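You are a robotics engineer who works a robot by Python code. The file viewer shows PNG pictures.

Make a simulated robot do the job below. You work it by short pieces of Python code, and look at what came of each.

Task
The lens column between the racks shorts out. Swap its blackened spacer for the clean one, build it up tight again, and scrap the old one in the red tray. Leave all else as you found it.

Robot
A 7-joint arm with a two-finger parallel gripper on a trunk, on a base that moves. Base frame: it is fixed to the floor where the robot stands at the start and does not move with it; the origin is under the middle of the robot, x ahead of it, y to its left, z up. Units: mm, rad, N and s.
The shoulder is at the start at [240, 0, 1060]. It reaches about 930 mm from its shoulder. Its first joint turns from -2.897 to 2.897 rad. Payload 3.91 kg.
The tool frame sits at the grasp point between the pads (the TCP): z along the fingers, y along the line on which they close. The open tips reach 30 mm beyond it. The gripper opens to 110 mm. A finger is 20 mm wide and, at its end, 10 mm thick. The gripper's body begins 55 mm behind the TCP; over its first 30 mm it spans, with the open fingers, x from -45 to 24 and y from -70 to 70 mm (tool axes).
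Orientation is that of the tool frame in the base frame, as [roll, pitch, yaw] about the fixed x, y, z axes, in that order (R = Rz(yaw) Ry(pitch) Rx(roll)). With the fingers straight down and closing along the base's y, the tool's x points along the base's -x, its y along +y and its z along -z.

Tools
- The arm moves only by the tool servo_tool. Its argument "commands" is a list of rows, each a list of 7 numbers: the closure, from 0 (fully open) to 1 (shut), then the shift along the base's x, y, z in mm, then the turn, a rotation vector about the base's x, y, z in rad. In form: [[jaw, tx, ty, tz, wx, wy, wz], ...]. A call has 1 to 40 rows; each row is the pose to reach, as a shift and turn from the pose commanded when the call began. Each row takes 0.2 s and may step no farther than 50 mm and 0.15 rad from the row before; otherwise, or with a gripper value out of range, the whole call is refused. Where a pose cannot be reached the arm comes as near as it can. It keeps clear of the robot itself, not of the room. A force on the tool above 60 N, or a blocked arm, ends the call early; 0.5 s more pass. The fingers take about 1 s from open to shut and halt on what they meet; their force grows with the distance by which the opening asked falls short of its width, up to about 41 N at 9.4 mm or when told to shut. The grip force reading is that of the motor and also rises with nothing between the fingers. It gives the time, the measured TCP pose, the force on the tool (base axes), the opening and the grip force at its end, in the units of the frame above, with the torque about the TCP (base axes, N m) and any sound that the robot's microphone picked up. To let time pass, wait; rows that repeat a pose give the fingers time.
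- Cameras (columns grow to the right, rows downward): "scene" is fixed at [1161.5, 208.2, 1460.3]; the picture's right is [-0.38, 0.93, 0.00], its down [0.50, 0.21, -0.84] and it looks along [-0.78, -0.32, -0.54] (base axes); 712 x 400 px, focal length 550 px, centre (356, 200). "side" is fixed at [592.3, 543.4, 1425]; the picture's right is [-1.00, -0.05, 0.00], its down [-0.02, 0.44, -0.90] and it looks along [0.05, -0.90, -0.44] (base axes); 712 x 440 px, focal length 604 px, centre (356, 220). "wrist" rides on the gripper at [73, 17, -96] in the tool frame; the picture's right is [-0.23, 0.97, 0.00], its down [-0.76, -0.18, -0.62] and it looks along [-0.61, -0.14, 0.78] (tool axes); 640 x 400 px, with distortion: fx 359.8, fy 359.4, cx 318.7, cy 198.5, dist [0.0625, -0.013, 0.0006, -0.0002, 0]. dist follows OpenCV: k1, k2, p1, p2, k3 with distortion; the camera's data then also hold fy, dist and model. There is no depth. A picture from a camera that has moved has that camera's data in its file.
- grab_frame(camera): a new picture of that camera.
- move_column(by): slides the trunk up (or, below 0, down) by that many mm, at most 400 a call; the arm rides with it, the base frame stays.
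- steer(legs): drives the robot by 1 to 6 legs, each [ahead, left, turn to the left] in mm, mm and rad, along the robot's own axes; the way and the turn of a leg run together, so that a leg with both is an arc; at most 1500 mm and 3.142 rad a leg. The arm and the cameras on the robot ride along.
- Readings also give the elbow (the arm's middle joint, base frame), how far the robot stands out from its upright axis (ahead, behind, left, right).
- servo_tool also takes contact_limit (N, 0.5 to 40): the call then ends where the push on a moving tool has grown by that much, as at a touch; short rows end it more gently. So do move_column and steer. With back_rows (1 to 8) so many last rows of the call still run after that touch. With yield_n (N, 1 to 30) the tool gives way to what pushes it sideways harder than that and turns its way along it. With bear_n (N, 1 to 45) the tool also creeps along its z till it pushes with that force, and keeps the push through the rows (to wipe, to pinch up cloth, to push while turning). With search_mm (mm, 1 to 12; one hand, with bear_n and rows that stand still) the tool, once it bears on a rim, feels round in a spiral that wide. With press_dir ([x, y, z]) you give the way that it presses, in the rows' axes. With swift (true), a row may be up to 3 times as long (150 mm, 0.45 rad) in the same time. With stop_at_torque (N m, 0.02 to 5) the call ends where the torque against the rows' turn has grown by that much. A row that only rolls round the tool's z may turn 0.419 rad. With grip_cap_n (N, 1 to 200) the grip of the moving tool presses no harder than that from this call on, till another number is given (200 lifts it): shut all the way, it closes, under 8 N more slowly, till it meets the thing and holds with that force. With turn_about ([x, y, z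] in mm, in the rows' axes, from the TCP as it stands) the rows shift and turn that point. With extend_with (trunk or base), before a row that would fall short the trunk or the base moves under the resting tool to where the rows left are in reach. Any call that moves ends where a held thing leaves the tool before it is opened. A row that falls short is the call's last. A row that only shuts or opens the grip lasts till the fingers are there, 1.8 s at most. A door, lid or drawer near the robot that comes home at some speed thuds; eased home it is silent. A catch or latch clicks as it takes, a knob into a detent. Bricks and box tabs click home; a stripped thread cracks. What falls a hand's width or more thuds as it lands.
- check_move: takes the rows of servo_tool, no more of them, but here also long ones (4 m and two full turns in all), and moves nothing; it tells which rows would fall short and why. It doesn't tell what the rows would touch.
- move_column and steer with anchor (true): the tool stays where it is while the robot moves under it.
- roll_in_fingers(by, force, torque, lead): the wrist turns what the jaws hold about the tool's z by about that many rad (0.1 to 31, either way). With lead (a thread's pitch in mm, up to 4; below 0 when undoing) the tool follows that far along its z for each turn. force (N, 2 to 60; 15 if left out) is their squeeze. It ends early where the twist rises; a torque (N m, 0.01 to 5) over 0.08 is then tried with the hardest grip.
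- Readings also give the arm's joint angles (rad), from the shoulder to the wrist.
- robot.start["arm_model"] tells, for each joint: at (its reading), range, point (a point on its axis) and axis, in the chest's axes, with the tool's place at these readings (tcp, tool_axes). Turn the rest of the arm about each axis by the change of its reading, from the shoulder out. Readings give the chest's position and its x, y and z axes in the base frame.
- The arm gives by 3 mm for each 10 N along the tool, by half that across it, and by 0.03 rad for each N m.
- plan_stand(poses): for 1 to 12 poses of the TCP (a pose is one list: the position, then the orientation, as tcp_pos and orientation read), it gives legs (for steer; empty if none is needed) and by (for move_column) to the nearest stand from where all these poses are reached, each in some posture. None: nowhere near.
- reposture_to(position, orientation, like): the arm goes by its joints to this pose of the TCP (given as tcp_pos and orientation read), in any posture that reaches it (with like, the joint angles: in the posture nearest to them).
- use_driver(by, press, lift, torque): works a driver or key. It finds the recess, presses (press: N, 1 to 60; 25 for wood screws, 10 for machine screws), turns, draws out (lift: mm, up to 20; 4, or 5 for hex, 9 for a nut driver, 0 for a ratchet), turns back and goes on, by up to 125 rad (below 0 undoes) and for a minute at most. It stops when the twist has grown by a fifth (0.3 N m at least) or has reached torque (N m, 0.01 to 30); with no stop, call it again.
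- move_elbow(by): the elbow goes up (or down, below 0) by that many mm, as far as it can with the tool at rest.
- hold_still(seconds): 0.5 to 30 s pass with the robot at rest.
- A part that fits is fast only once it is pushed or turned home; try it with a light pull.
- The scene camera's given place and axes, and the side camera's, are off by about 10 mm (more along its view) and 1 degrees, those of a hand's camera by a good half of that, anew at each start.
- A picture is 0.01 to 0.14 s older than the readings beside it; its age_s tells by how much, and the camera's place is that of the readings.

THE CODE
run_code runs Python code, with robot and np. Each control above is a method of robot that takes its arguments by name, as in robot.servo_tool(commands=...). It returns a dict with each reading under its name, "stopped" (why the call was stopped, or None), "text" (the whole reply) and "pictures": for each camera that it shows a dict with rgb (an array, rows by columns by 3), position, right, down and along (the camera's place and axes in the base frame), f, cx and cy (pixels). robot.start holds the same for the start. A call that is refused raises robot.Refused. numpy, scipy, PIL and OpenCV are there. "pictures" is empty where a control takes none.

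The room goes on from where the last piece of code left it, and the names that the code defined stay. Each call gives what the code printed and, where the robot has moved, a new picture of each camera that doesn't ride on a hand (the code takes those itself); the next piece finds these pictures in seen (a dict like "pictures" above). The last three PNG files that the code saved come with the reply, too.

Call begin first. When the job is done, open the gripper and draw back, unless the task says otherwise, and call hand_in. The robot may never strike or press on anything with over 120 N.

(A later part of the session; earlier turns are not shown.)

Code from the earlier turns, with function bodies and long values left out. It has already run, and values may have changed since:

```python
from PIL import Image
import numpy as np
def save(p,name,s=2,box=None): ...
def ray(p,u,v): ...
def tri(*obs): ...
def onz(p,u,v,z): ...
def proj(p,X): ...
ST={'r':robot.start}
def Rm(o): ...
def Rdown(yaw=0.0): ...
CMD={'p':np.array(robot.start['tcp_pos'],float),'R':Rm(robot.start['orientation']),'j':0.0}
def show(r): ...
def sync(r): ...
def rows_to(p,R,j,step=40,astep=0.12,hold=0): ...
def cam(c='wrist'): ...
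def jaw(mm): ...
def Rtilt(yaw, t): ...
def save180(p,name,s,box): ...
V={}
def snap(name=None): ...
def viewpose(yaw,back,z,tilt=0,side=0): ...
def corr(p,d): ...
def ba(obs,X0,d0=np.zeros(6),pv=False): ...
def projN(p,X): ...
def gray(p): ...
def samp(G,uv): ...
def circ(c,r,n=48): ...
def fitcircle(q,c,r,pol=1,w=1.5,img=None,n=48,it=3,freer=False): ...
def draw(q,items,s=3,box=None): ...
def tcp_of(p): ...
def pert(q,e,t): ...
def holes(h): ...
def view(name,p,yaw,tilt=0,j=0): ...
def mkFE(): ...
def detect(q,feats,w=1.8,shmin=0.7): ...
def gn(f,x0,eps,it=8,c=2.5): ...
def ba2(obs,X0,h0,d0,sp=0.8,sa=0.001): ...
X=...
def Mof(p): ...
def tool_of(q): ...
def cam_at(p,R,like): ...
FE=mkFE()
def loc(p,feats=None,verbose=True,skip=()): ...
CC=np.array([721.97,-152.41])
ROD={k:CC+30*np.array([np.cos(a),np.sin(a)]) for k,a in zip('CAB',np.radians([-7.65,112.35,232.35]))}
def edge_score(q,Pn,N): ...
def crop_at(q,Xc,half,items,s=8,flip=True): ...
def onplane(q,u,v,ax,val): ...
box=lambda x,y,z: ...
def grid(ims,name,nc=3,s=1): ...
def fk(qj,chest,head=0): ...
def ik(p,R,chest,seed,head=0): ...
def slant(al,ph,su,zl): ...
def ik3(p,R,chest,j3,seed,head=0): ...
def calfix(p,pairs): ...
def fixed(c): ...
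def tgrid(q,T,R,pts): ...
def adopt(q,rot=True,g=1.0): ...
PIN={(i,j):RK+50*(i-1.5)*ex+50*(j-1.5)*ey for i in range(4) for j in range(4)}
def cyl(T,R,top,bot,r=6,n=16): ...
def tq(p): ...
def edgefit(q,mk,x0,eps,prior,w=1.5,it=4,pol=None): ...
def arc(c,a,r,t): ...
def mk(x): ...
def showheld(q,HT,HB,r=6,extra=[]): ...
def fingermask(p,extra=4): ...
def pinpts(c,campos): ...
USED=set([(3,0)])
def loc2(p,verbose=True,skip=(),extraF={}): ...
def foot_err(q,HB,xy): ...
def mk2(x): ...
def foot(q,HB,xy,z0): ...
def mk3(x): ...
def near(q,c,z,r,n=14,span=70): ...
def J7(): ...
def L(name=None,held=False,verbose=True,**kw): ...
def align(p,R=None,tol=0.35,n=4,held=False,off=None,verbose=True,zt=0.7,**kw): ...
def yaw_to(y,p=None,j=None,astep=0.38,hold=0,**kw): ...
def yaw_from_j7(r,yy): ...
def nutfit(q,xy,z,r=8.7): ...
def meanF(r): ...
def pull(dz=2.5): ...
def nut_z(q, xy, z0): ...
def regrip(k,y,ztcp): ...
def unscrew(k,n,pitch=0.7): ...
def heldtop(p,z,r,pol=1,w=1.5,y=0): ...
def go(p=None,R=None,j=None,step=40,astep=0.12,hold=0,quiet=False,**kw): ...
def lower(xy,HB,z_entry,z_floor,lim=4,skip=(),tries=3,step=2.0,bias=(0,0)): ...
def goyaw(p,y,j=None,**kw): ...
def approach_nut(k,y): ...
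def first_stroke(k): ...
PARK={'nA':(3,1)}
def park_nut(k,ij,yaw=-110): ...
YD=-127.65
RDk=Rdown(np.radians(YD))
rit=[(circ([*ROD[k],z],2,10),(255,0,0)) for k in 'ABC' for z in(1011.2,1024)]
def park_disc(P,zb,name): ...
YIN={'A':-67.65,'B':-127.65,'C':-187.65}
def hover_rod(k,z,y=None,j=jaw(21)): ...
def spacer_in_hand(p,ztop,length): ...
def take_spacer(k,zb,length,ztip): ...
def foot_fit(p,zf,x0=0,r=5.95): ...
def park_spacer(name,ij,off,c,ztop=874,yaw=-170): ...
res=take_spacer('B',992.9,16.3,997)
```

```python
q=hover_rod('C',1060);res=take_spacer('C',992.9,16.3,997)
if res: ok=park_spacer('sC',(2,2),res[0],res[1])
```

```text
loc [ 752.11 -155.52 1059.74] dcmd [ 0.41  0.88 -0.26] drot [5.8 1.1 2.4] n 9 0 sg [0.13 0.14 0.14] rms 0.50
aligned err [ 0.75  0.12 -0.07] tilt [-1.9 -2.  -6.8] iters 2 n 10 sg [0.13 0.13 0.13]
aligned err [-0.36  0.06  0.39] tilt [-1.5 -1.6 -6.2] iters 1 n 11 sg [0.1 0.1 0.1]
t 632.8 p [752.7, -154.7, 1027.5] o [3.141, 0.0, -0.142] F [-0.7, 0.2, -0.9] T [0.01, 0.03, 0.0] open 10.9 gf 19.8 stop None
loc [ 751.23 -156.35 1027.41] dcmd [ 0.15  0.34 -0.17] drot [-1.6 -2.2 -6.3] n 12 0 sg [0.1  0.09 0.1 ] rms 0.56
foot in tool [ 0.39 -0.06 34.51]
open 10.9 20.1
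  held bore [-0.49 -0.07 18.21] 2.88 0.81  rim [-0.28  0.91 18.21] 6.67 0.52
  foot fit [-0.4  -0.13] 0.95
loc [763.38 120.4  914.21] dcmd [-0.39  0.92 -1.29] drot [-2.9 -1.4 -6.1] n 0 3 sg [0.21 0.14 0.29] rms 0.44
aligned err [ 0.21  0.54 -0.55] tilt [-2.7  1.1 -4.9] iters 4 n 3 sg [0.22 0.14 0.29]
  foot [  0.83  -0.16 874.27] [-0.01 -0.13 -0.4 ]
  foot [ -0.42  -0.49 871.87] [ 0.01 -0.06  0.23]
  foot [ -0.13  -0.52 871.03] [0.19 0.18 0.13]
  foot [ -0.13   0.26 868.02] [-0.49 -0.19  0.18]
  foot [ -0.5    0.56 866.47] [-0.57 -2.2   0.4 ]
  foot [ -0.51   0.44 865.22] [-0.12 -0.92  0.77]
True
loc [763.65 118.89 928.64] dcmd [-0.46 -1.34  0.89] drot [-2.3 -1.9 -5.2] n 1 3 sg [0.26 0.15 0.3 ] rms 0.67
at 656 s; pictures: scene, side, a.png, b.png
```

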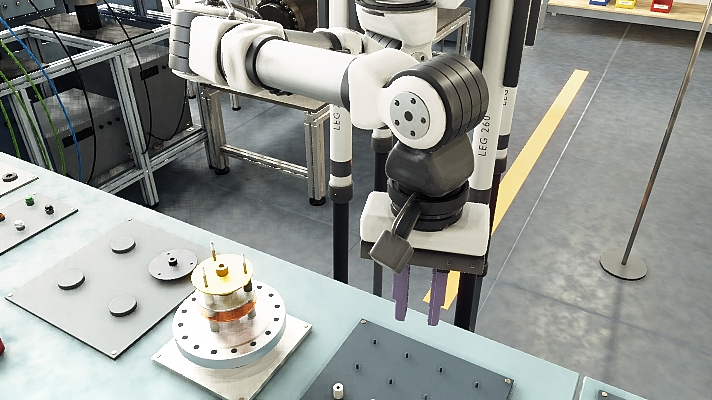

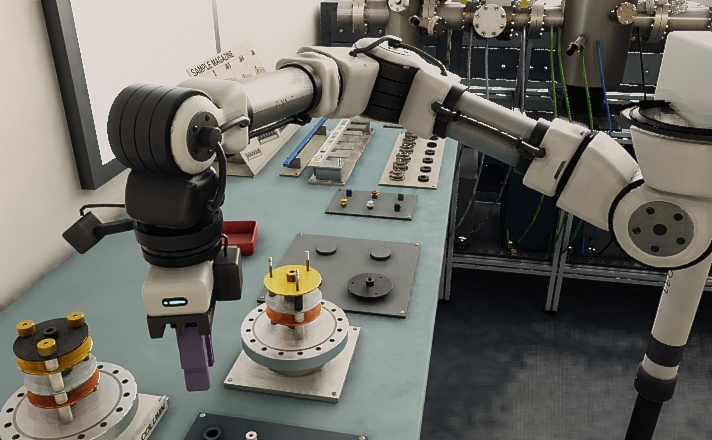

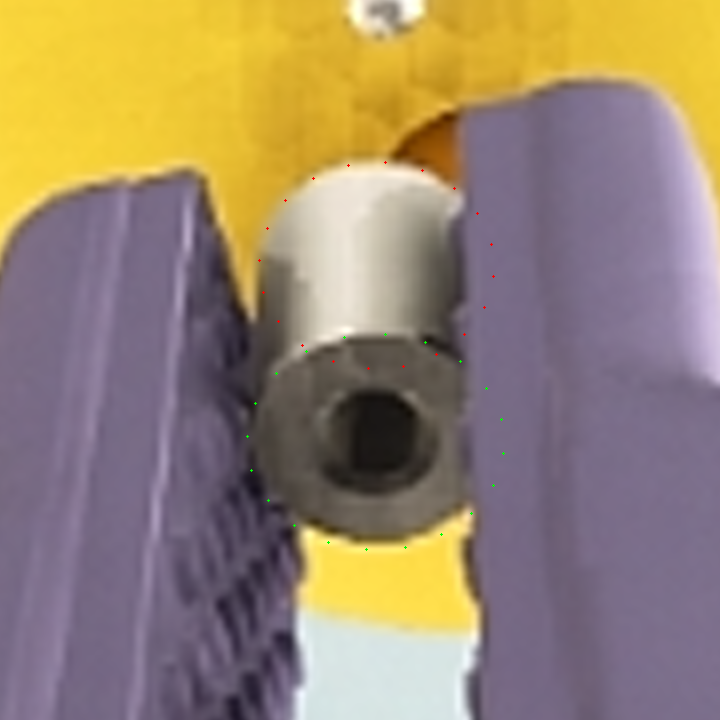

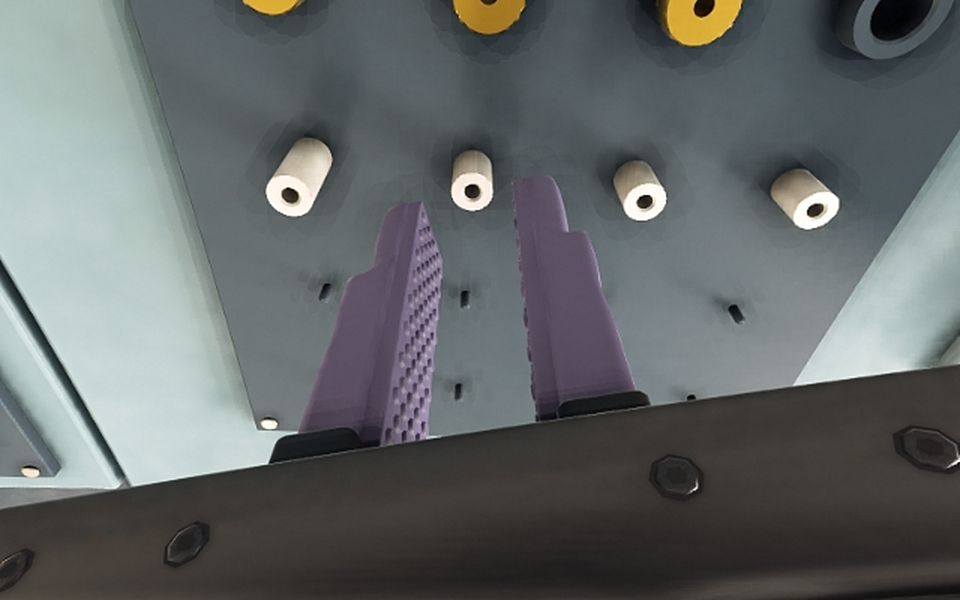

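```python
goyaw([*CC,1080],YD,jaw(23.5),quiet=True);go([*CC,1062],step=10,hold=3,quiet=True)
q=L('y0');adopt(q);go([*CC,1058],RDk,hold=3,quiet=True);q=L()
hc=fitcircle(q,[*CC,1005],4.0,0,1.5);dc=fitcircle(q,[*CC,992.9],39,0,1.5);print(hc,dc)
cy=dc[0][:2];q=align([*cy,1056],tol=0.5,n=2,zt=1.5)
r=go(CMD['p']-[0,0,28],step=3,hold=2,contact_limit=4,quiet=True)
if not r['stopped']:
    q=align([*cy,1025.3],tol=0.5,n=2)
    r=go(j=1,hold=5,grip_cap_n=30);qy=L('y1',held=True)
    Image.fromarray(draw(qy,rit,3,(150,0,500,290))).save('a.png')
```

```text
loc [ 721.8  -152.95 1064.74] dcmd [-0.17 -0.54  2.74] drot [ 0.9 -3.3 -7.1] n 10 0 sg [0.14 0.14 0.14] rms 0.56
loc [ 722.79 -152.12 1057.61] dcmd [ 0.82  0.29 -0.39] drot [-3.5  4.7  2.3] n 10 0 sg [0.14 0.14 0.14] rms 1.16
(array([ 721.30751398, -152.54593893, 1005.        ]), np.float64(3.9285573656564816), 0.06979996539128243, np.float64(1.0)) (array([ 721.4560274 , -152.43884052,  992.9       ]), np.float64(39.01981835528195), 0.13417928322725242, np.float64(0.6041666666666666))
aligned err [-0.37 -0.6  -0.71] tilt [-2.4  4.5  1.7] iters 2 n 8 sg [0.14 0.14 0.15]
aligned err [-0.31  0.18  0.4 ] tilt [-3.8  5.2  2.2] iters 1 n 7 sg [0.11 0.1  0.12]
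t 666.8 p [723.5, -151.9, 1024.8] o [3.141, 0.004, 0.915] F [0.1, 0.7, 0.1] T [0.02, 0.03, -0.03] open 15.2 gf 23.9 stop None
loc [ 721.5  -152.38 1025.81] dcmd [ 1.14  0.01 -1.34] drot [-3.9  4.8  2.1] n 7 0 sg [0.11 0.11 0.12] rms 0.61
at 667 s; pictures: scene, side, a.png
```

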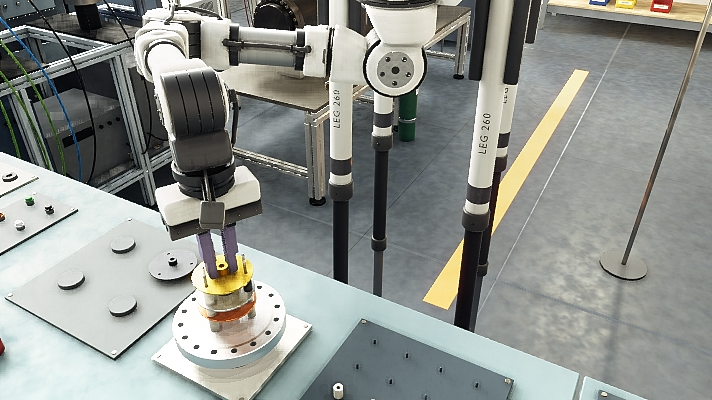

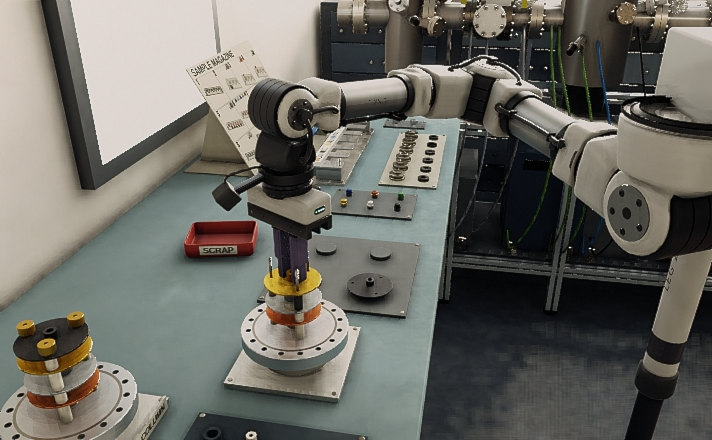

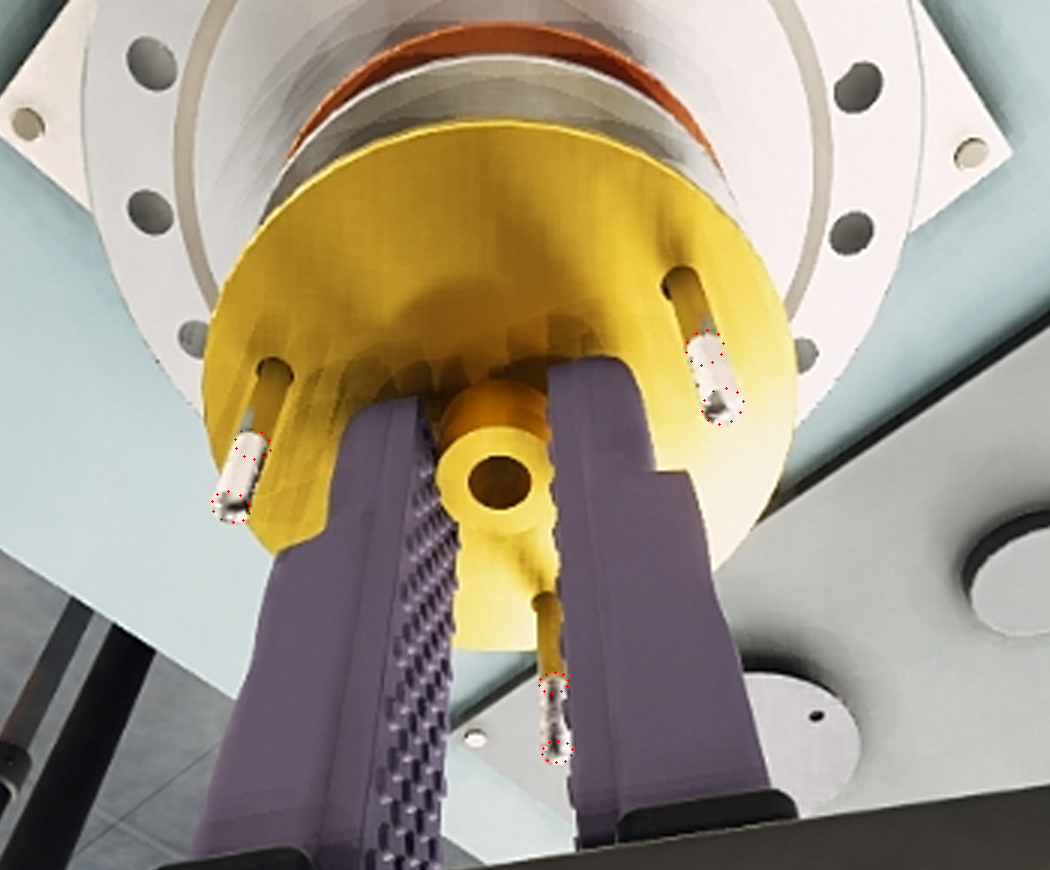

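```python
for dz in(10,12,16):
    r=go(CMD['p']+[0,0,dz],step=2,hold=2,contact_limit=7,quiet=True);q=L(held=True);print(meanF(r))
    if r['stopped']: break
if not r['stopped']:
    r=go([*CMD['p'][:2],1090],step=8,hold=3,contact_limit=7);q=L('y2',held=True)
    s_=cam('side');save(s_,'a.png',6,(230,200,360,350));save(q,'b.png',2)
```

```text
loc [ 721.55 -152.09 1035.7 ] dcmd [ 1.19  0.3  -1.45] drot [-4.4  4.1  3. ] n 6 0 sg [0.13 0.12 0.13] rms 0.45
[ 0.48 -1.   -0.85]
loc [ 721.05 -152.33 1047.38] dcmd [ 0.69  0.06 -1.77] drot [-2.8  2.1  2.1] n 5 0 sg [0.14 0.14 0.16] rms 0.35
[ 0.67 -0.19 -1.31]
loc [ 719.99 -151.99 1064.22] dcmd [-0.37  0.4  -0.93] drot [-3.   3.3  1.8] n 6 0 sg [0.16 0.16 0.19] rms 0.50
[-0.69  0.31 -1.2 ]
t 674.2 p [721.5, -150.9, 1088.6] o [3.141, 0.006, 0.915] F [-0.5, 0.3, 0.1] T [0.03, 0.03, -0.01] open 15.2 gf 24.2 stop None
loc [ 721.11 -151.57 1088.16] dcmd [ 0.75  0.82 -1.84] drot [-2.9  3.9  1.7] n 6 0 sg [0.19 0.17 0.22] rms 0.39
at 674 s; pictures: scene, side, a.png, b.png
```

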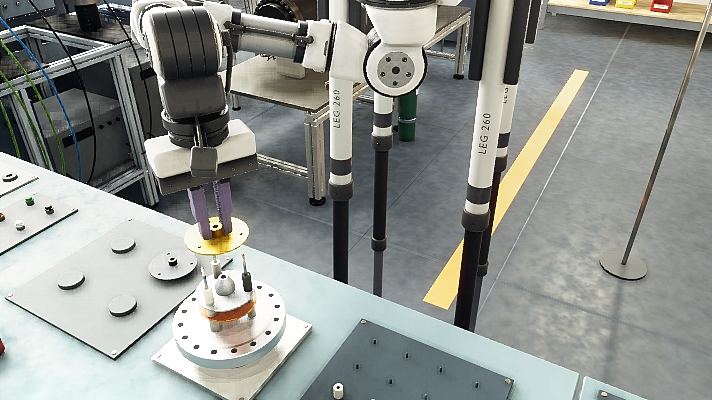

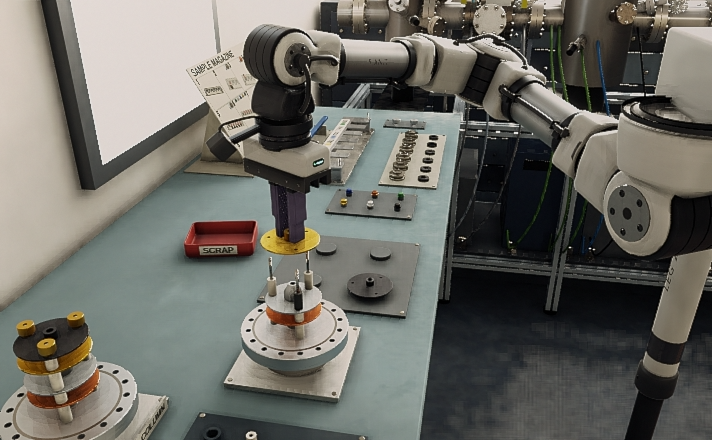

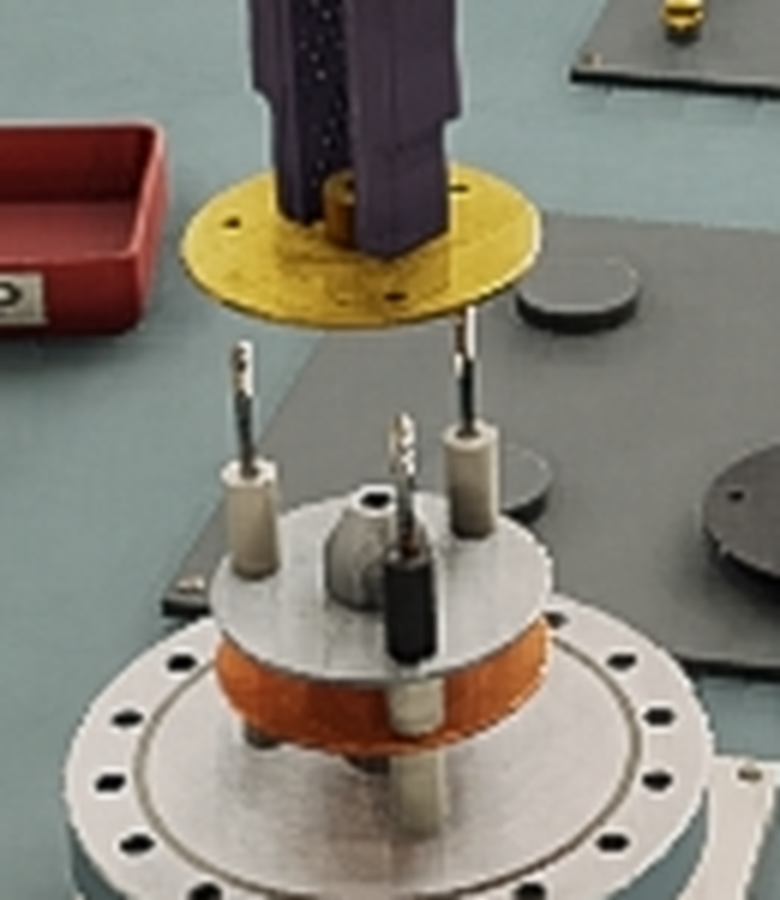

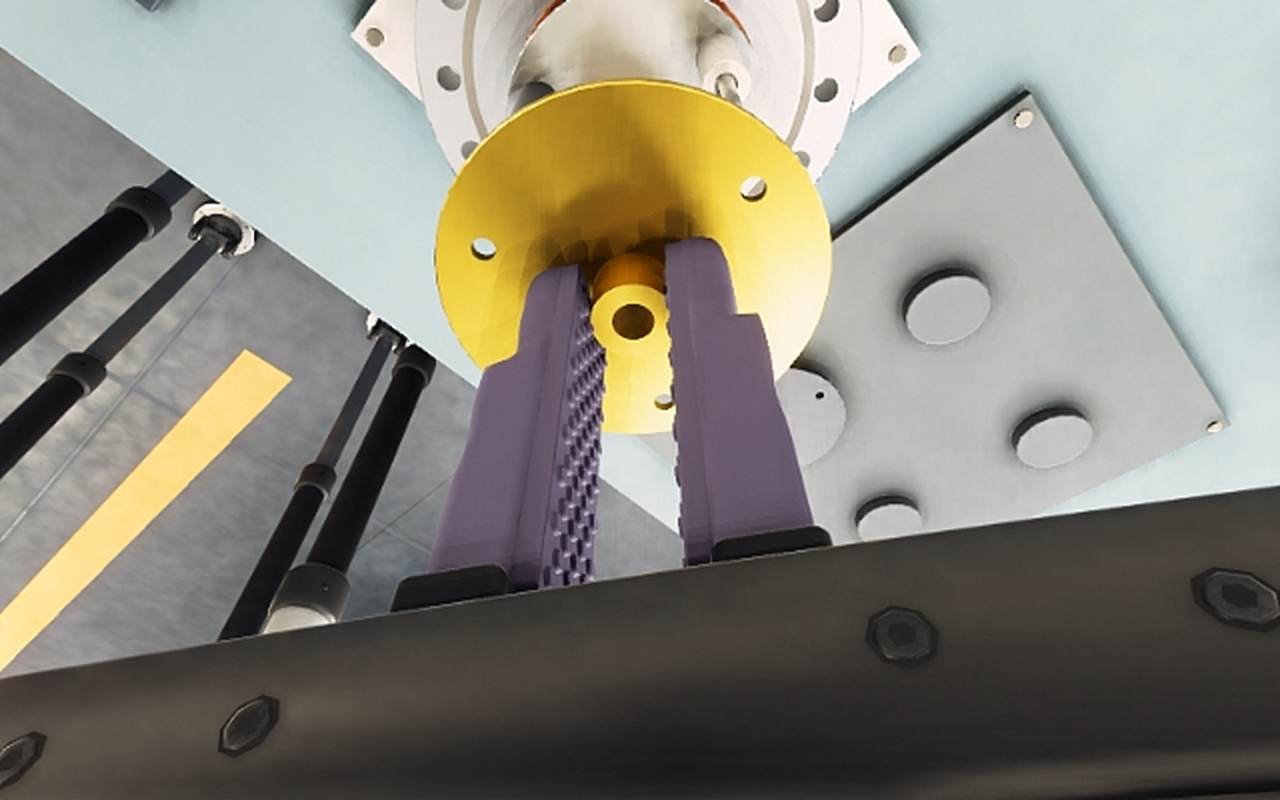

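```python
FE.pop('P2',None)
r,q=park_disc(X['P2'][:2],34.9,'yP')
if r['stopped']:
    go(j=jaw(26),hold=4,quiet=True);go(CMD['p']+[0,0,22],step=6,hold=2,quiet=True);qP2=L('yPb');save(qP2,'a.png',1.5)
    go([*CMD['p'][:2],1080],quiet=True)
```

```text
[1.429, 1.573, -1.611, 1.74, -1.578, 1.534, -0.609] [375.2, -420.3, 1147.9]
loc [ 726.55 -347.73  928.28] dcmd [ 0.67 -0.69 -0.62] drot [-3.4  4.   2.9] n 1 0 sg [0.71 0.25 0.54] rms 0.35
STOP: stopped in row 7: the force on the tool changed by as much as was aske F [0.4, -0.8, -1.1] None open 15.2
loc [ 725.45 -345.83  909.43] dcmd [-0.65  0.07  0.43] drot [-2.7  2.8  2.4] n 0 0 sg [0.8 0.8 0.8] rms 0.00
z over pedestal 0.5321353090486127 [ 0.4 -0.8 -1.1]
loc [ 725.84 -346.12  930.26] dcmd [-0.26 -0.22 -0.74] drot [-3.8  4.1  2.1] n 1 0 sg [0.67 0.25 0.51] rms 0.31
at 686 s; pictures: scene, side, a.png
```

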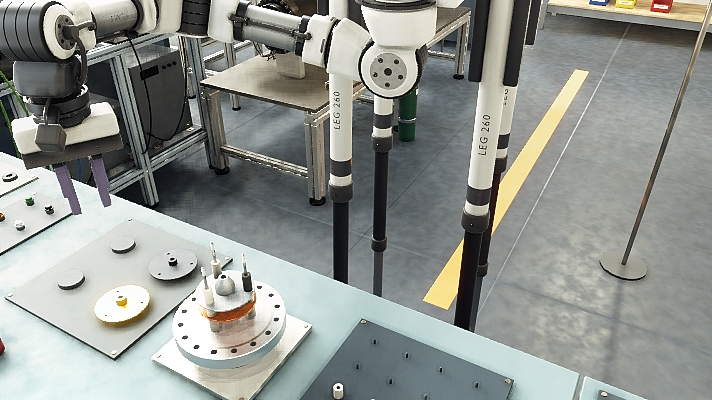

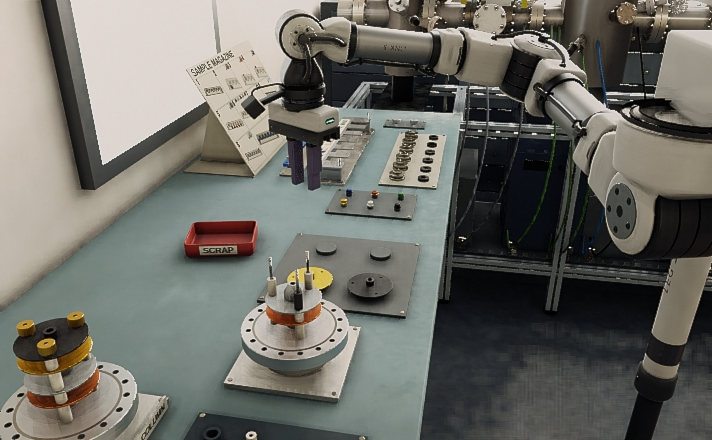

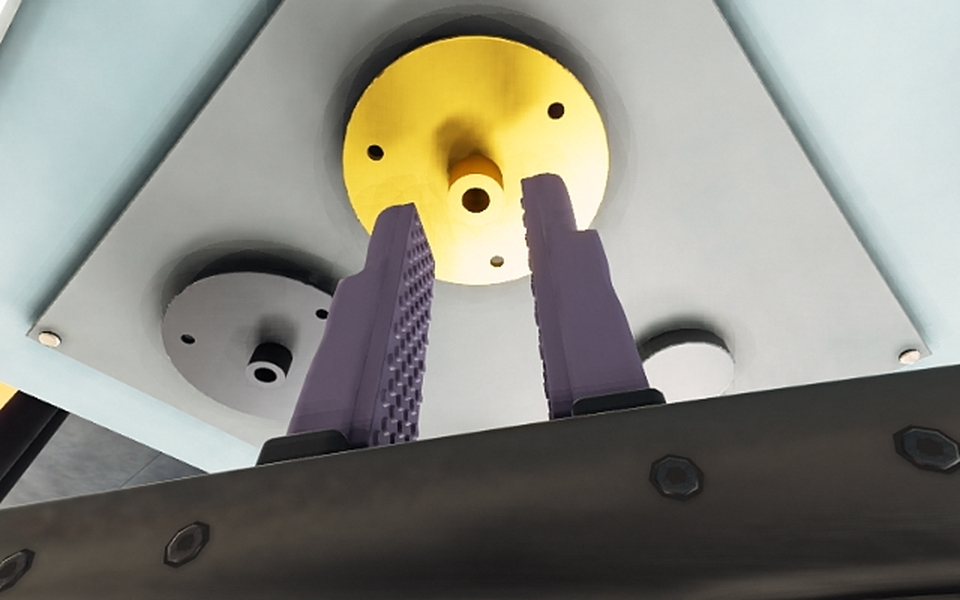

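```python
q=hover_rod('A',1060);save(q,'c.png',2)
res=take_spacer('A',964.8,26.1,973)
if res: ok=park_spacer('old',(1,0),res[0],res[1],ztop=876,yaw=-225)
```

```text
loc [ 709.88 -124.4  1058.95] dcmd [-0.68  0.26 -1.05] drot [-5.3 -2.2  0.9] n 9 0 sg [0.14 0.13 0.14] rms 0.65
aligned err [-0.28 -1.07  1.09] tilt [2.1 0.4 0.8] iters 2 n 8 sg [0.14 0.14 0.14]
aligned err [ 0.77 -0.05 -0.81] tilt [2.7 1.7 0.6] iters 3 n 12 sg [0.09 0.07 0.09]
t 699.0 p [713.1, -124.3, 1002.9] o [3.14, -0.004, 1.963] F [0.3, -0.1, 0.4] T [0.0, -0.01, -0.02] open 10.3 gf 19.2 stop None
loc [ 711.1  -124.78 1002.25] dcmd [ 0.79  0.22 -0.57] drot [2.  2.  0.5] n 12 0 sg [0.08 0.08 0.08] rms 0.62
foot in tool [ 0.22 -0.41 37.45]
open 10.2 19.4
  held bore [-0.04 -0.05 11.35] 2.81 0.69  rim [ 1.   -0.4  11.35] 5.39 0.48
  foot fit [-0.02  0.03] 1.0
loc [699.98  27.24 921.28] dcmd [-0.85  0.16  0.83] drot [1.4 3.  7.6] n 1 3 sg [0.16 0.15 0.24] rms 0.52
aligned err [ 0.23 -0.27 -0.62] tilt [1.9 4.3 6.5] iters 3 n 4 sg [0.16 0.14 0.23]
  foot [ -0.05   0.49 875.81] [ 0.01  0.13 -0.19]
  foot [  0.93   0.86 873.47] [-0.11  0.03  0.2 ]
  foot [  0.1    0.45 872.72] [-0.13  0.04 -0.08]
  foot [ -0.04   0.27 870.43] [-0.29 -0.18 -0.28]
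  foot [  0.35  -0.15 865.78] [-1.77 -0.43  2.37]
True
loc [700.73  26.69 932.28] dcmd [ 0.83 -0.07  0.01] drot [0.9 2.5 1.7] n 1 1 sg [0.3  0.21 0.43] rms 0.54
at 725 s; pictures: scene, side, c.png, a.png, b.png
```

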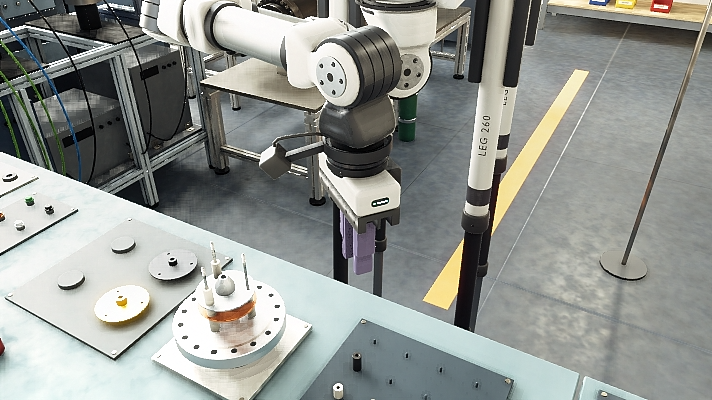

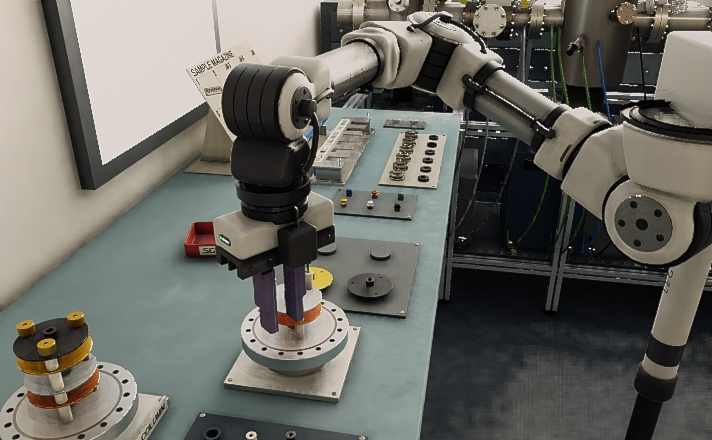

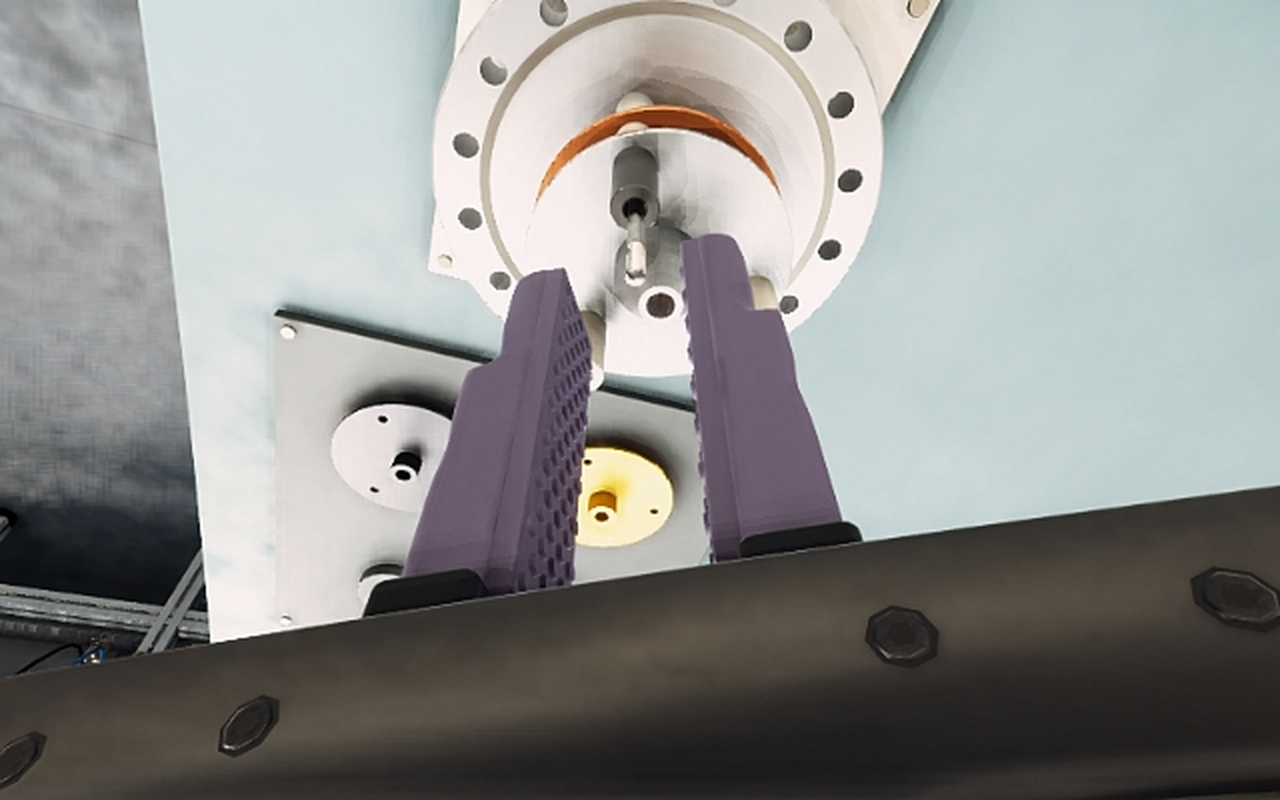

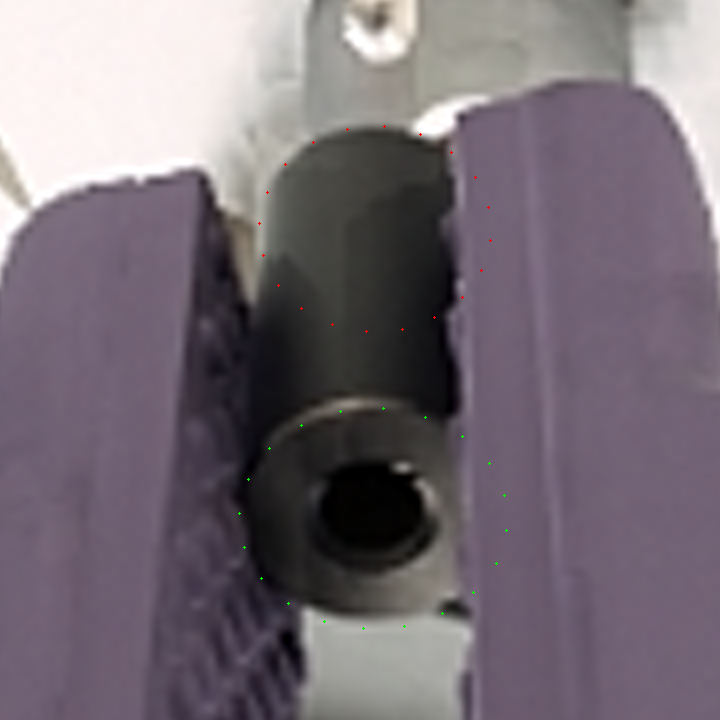

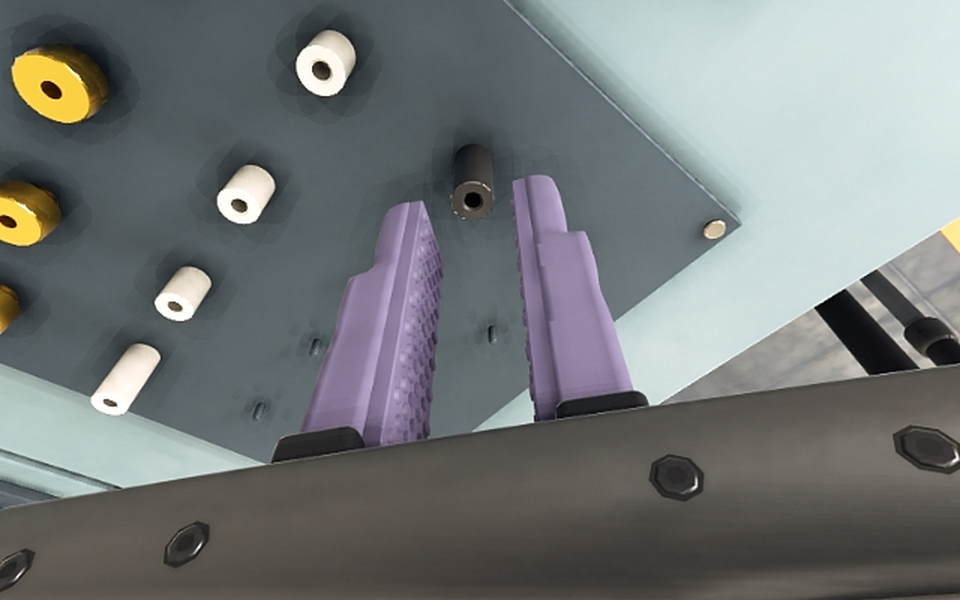

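```python
def pick_pin(ij,length,grip,rad=5.95,open_=21,cap=22,yaw=-170):
    pin=PIN[ij];zt=866+length
    goyaw([*pin,1080],yaw,jaw(open_),quiet=True);go([*pin,zt+60],quiet=True);go([*pin,zt+36],step=10,hold=3,quiet=True)
    q=L();adopt(q);go([*pin,zt+35],Rdown(np.radians(yaw)),hold=3,quiet=True);q=L(verbose=False)
    c,rr,rms,sh=fitcircle(q,[*pin,zt],rad,0,1.5);print('  part at',(c[:2]-pin).round(2),round(rr,2),round(sh,2))
    xy=c[:2] if (sh>0.6 and np.linalg.norm(c[:2]-pin)<1.3) else pin
    r=go(CMD['p']+np.r_[xy-q['T'][:2],zt-grip+32-q['T'][2]],step=3,hold=2,contact_limit=4,quiet=True)
    if r['stopped']: return None
    q=align([*xy,zt-grip+30],tol=0.45,n=3,zt=1.0)
    r=go(j=1,hold=5,grip_cap_n=cap,quiet=True);q=L('p0',held=True);off=q['R'].inv().apply([*xy,866]-q['T']);print('  foot in tool',off.round(2),'open',r['opening'],r['gripper_force'])
    r=go(CMD['p']+[0,0,12],step=2,hold=1,contact_limit=7,quiet=True)
    if r['stopped']: return None
    r=go(CMD['p']+[0,0,30],step=10,hold=2,quiet=True);p=snap('s1');print('  open',r['opening'],r['gripper_force'])
    return off,p
res=pick_pin((2,3),26,18)
off,p=res;x,sh=foot_fit(p,off[2],off[0]);c,c2=spacer_in_hand(p,off[2]-26,26)
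def held_pic(p,HB,length,r=5.95): return draw(tq(p),[(circ(HB-[0,0,length],r,20),(0,255,0)),(circ(HB,r,20),(255,0,0))],8,(270,110,360,200))
HB=np.array([x[0],0,off[2]]);Image.fromarray(held_pic(p,HB,26)).save('a.png')
```

```text
loc [770.99 168.95 926.59] dcmd [ 0.52 -0.07 -1.41] drot [ 1.1 -0.7  1.9] n 0 3 sg [0.3  0.16 0.38] rms 0.60
  part at [ 0.42 -0.78] 6.05 0.83
aligned err [-0.09 -0.37 -0.4 ] tilt [-0.1  0.4  2.6] iters 1 n 2 sg [0.3  0.16 0.36]
loc [770.34 168.   903.67] dcmd [0.23 0.59 0.87] drot [5.9 0.7 3.1] n 0 2 sg [0.48 0.24 0.49] rms 0.36
  foot in tool [ 0.57  0.09 37.67] open 10.4 19.9
  open 10.4 19.7
  foot fit [0.27 0.07] 1.0
  held bore [ 0.33  0.04 11.67] 2.82 0.79  rim [ 0.33  0.08 11.67] 5.8 0.42
at 738 s; pictures: scene, side, a.png
```

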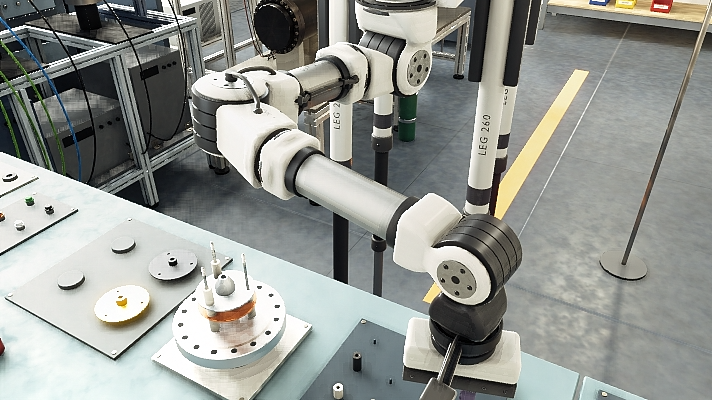

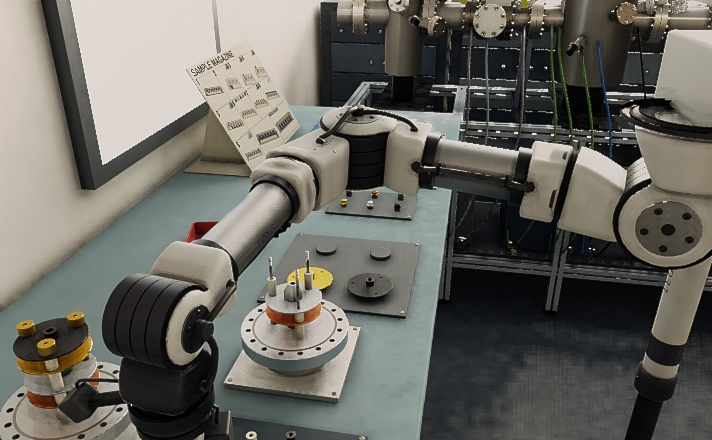

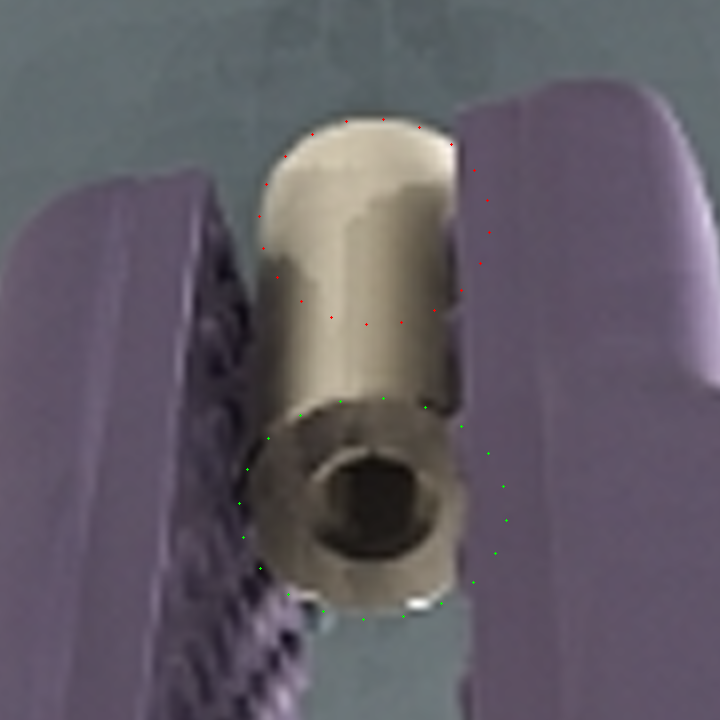

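```python
def to_rod(k,HB,y=None):
    y=YIN[k] if y is None else y
    go([*CMD['p'][:2],1090],quiet=True);goyaw([*ROD[k],1090],y,quiet=True);go([*ROD[k],1025.3+HB[2]+9],step=8,hold=3,quiet=True)
    q=L(held=True);adopt(q);go([*ROD[k],1025.3+HB[2]+6],Rdown(np.radians(y)),hold=3,quiet=True);return L('tr',held=True)
q=to_rod('A',HB);USED.discard((2,3))
Image.fromarray(draw(q,rit+[(q['T']+q['R'].apply(circ(HB,5.95,20)),(0,0,255))],8,(270,90,360,200))).save('a.png')
ok,q=lower(ROD['A'],HB,1025.3,964.8,lim=4.5);print(ok);save(q,'b.png',2)
```

```text
loc [ 709.91 -125.4  1073.8 ] dcmd [-0.66 -0.73  1.83] drot [ 3.6 -2.8 -0.4] n 11 0 sg [0.15 0.14 0.14] rms 0.48
loc [ 711.28 -124.65 1068.96] dcmd [ 0.71  0.01 -0.  ] drot [0.4 5.3 0.2] n 10 0 sg [0.14 0.14 0.14] rms 0.39
aligned err [-0.37 -0.07  0.56] tilt [1.1 5.3 0.4] iters 4 n 11 sg [0.14 0.14 0.13]
  foot [  -0.52   -0.1  1025.61] [ 0.18  0.16 -0.2 ]
  foot [  -0.59   -0.06 1024.59] [ 0.02 -0.4  -0.02]
  foot [   0.41    0.13 1021.95] [-0.1   0.48 -0.18]
  foot [  -0.58   -0.3  1019.76] [0.24 0.59 0.04]
  foot [  -0.52   -0.13 1013.37] [ 0.24 -0.42 -0.36]
  foot [  -0.43   -0.04 1007.72] [-0.16  0.21 -0.19]
  foot [   0.31    0.22 1002.47] [-0.3  -0.39 -0.07]
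  foot [  0.16   0.12 996.42] [ 0.01  0.13 -0.16]
  foot [  0.33   0.09 990.73] [ 0.08 -0.14  0.07]
  foot [  0.05   0.41 984.83] [ 0.24 -0.06 -0.12]
  foot [ -0.03   0.44 978.84] [ 0.58 -0.5   0.16]
  foot [  0.03   0.33 971.38] [-0.32 -0.37  0.29]
  foot [ -0.06   0.21 965.94] [-0.27  0.08  0.1 ]
  foot [ -0.06   0.25 965.37] [ 0.33 -0.1   2.16]
  foot [ -0.07   0.29 965.34] [0.03 0.15 4.98]
STOP: stopped in row 4: the force on the tool changed by as much as was aske F [0.5, 0.0, 0.7] [-0.04, 0.33, 8.12] open 10.4
  foot [ -0.11   0.36 965.5 ] [-0.04  0.33  8.12]
True
at 769 s; pictures: scene, side, a.png, b.png
```

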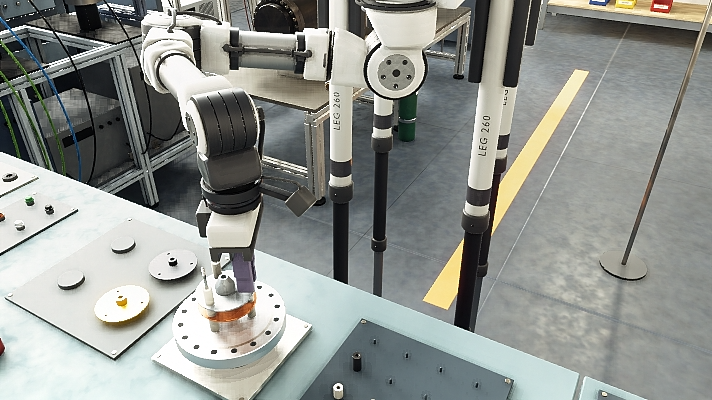

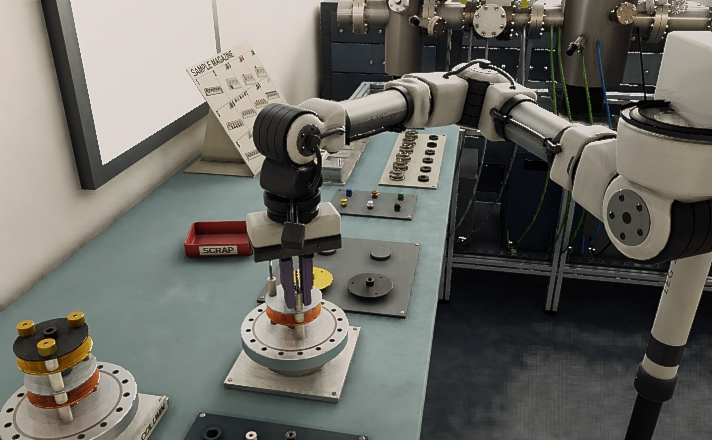

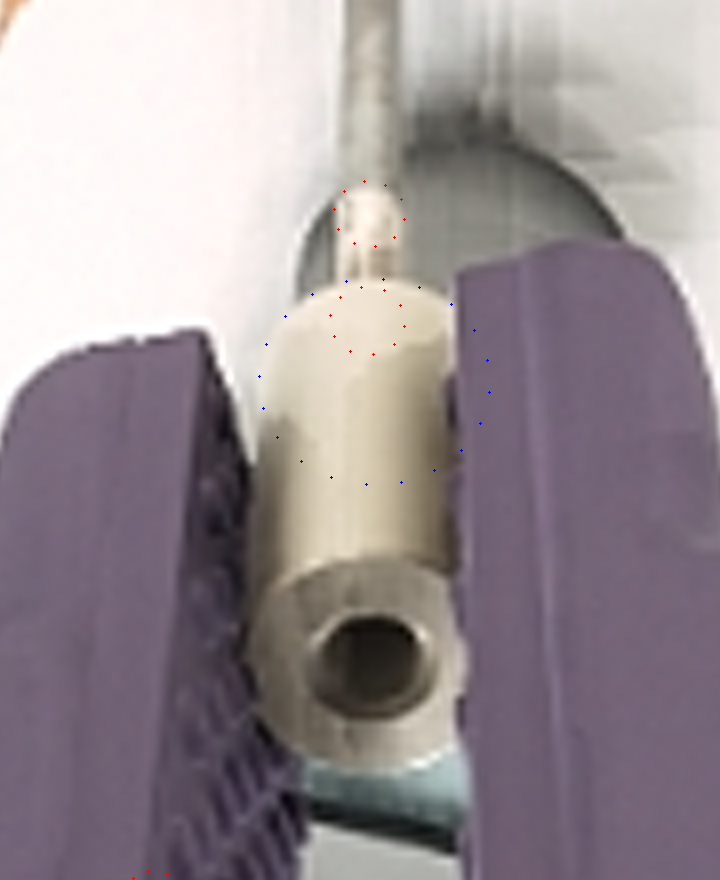

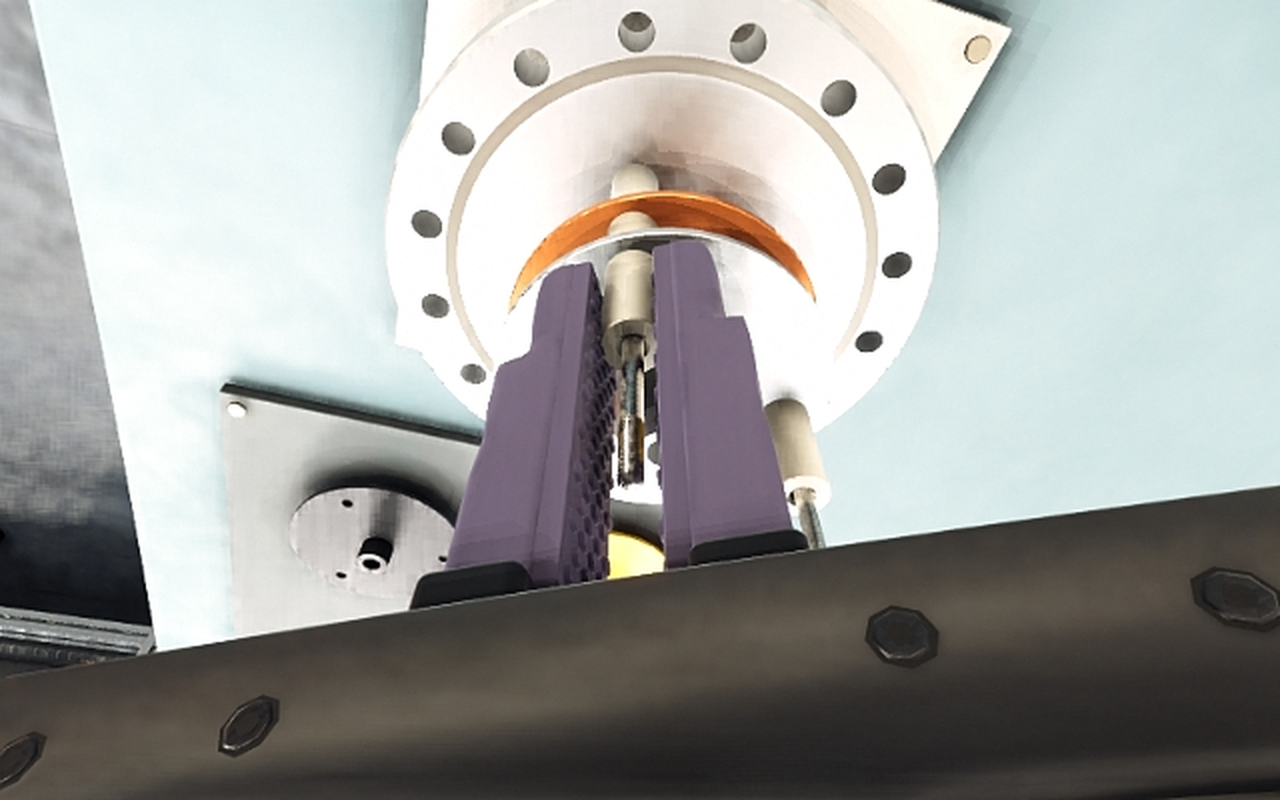

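```python
go(j=jaw(21),hold=4,quiet=True);go([*CMD['p'][:2],1062],step=8,hold=1,quiet=True);go([*CMD['p'][:2],1085],quiet=True)
goyaw([660,-230,1085],-20,0,quiet=True)
ims=[]
go([640,-250,1030],Rtilt(np.radians(25),np.radians(25)),0,hold=3);p=snap();p['held']=False;q=loc2(p);ims.append(crop_at(q,[*CC,975],100,[],4));print(ST['r']['joint angles'])
go([660,-230,1085],Rdown(np.radians(-20)),0,quiet=True)
s_=fixed('scene');ims.append(crop_at(s_,[*CC,970],55,[],7,False))
grid(ims,'a.png',2)
```

```text
t 777.5 p [641.6, -249.7, 1031.6] o [3.138, 0.418, -2.736] F [0.0, -0.1, 0.4] T [0.01, -0.01, 0.02] open 109.5 gf 0.0 stop None
NOTE ['out of reach, approached as far as the arm can: row 10 (row 10: joint 7 at its end (1 is at the shoulder); short by 3.0 mm and 0.035 rad)']
loc [ 640.78 -249.82 1031.63] dcmd [0.78 0.18 1.63] drot [ -4.9  16.  -30. ] n 10 0 sg [0.14 0.13 0.15] rms 0.41
[1.723, 1.333, -1.216, 2.306, -1.569, 1.576, -3.012]
at 779 s; pictures: scene, side, a.png
```

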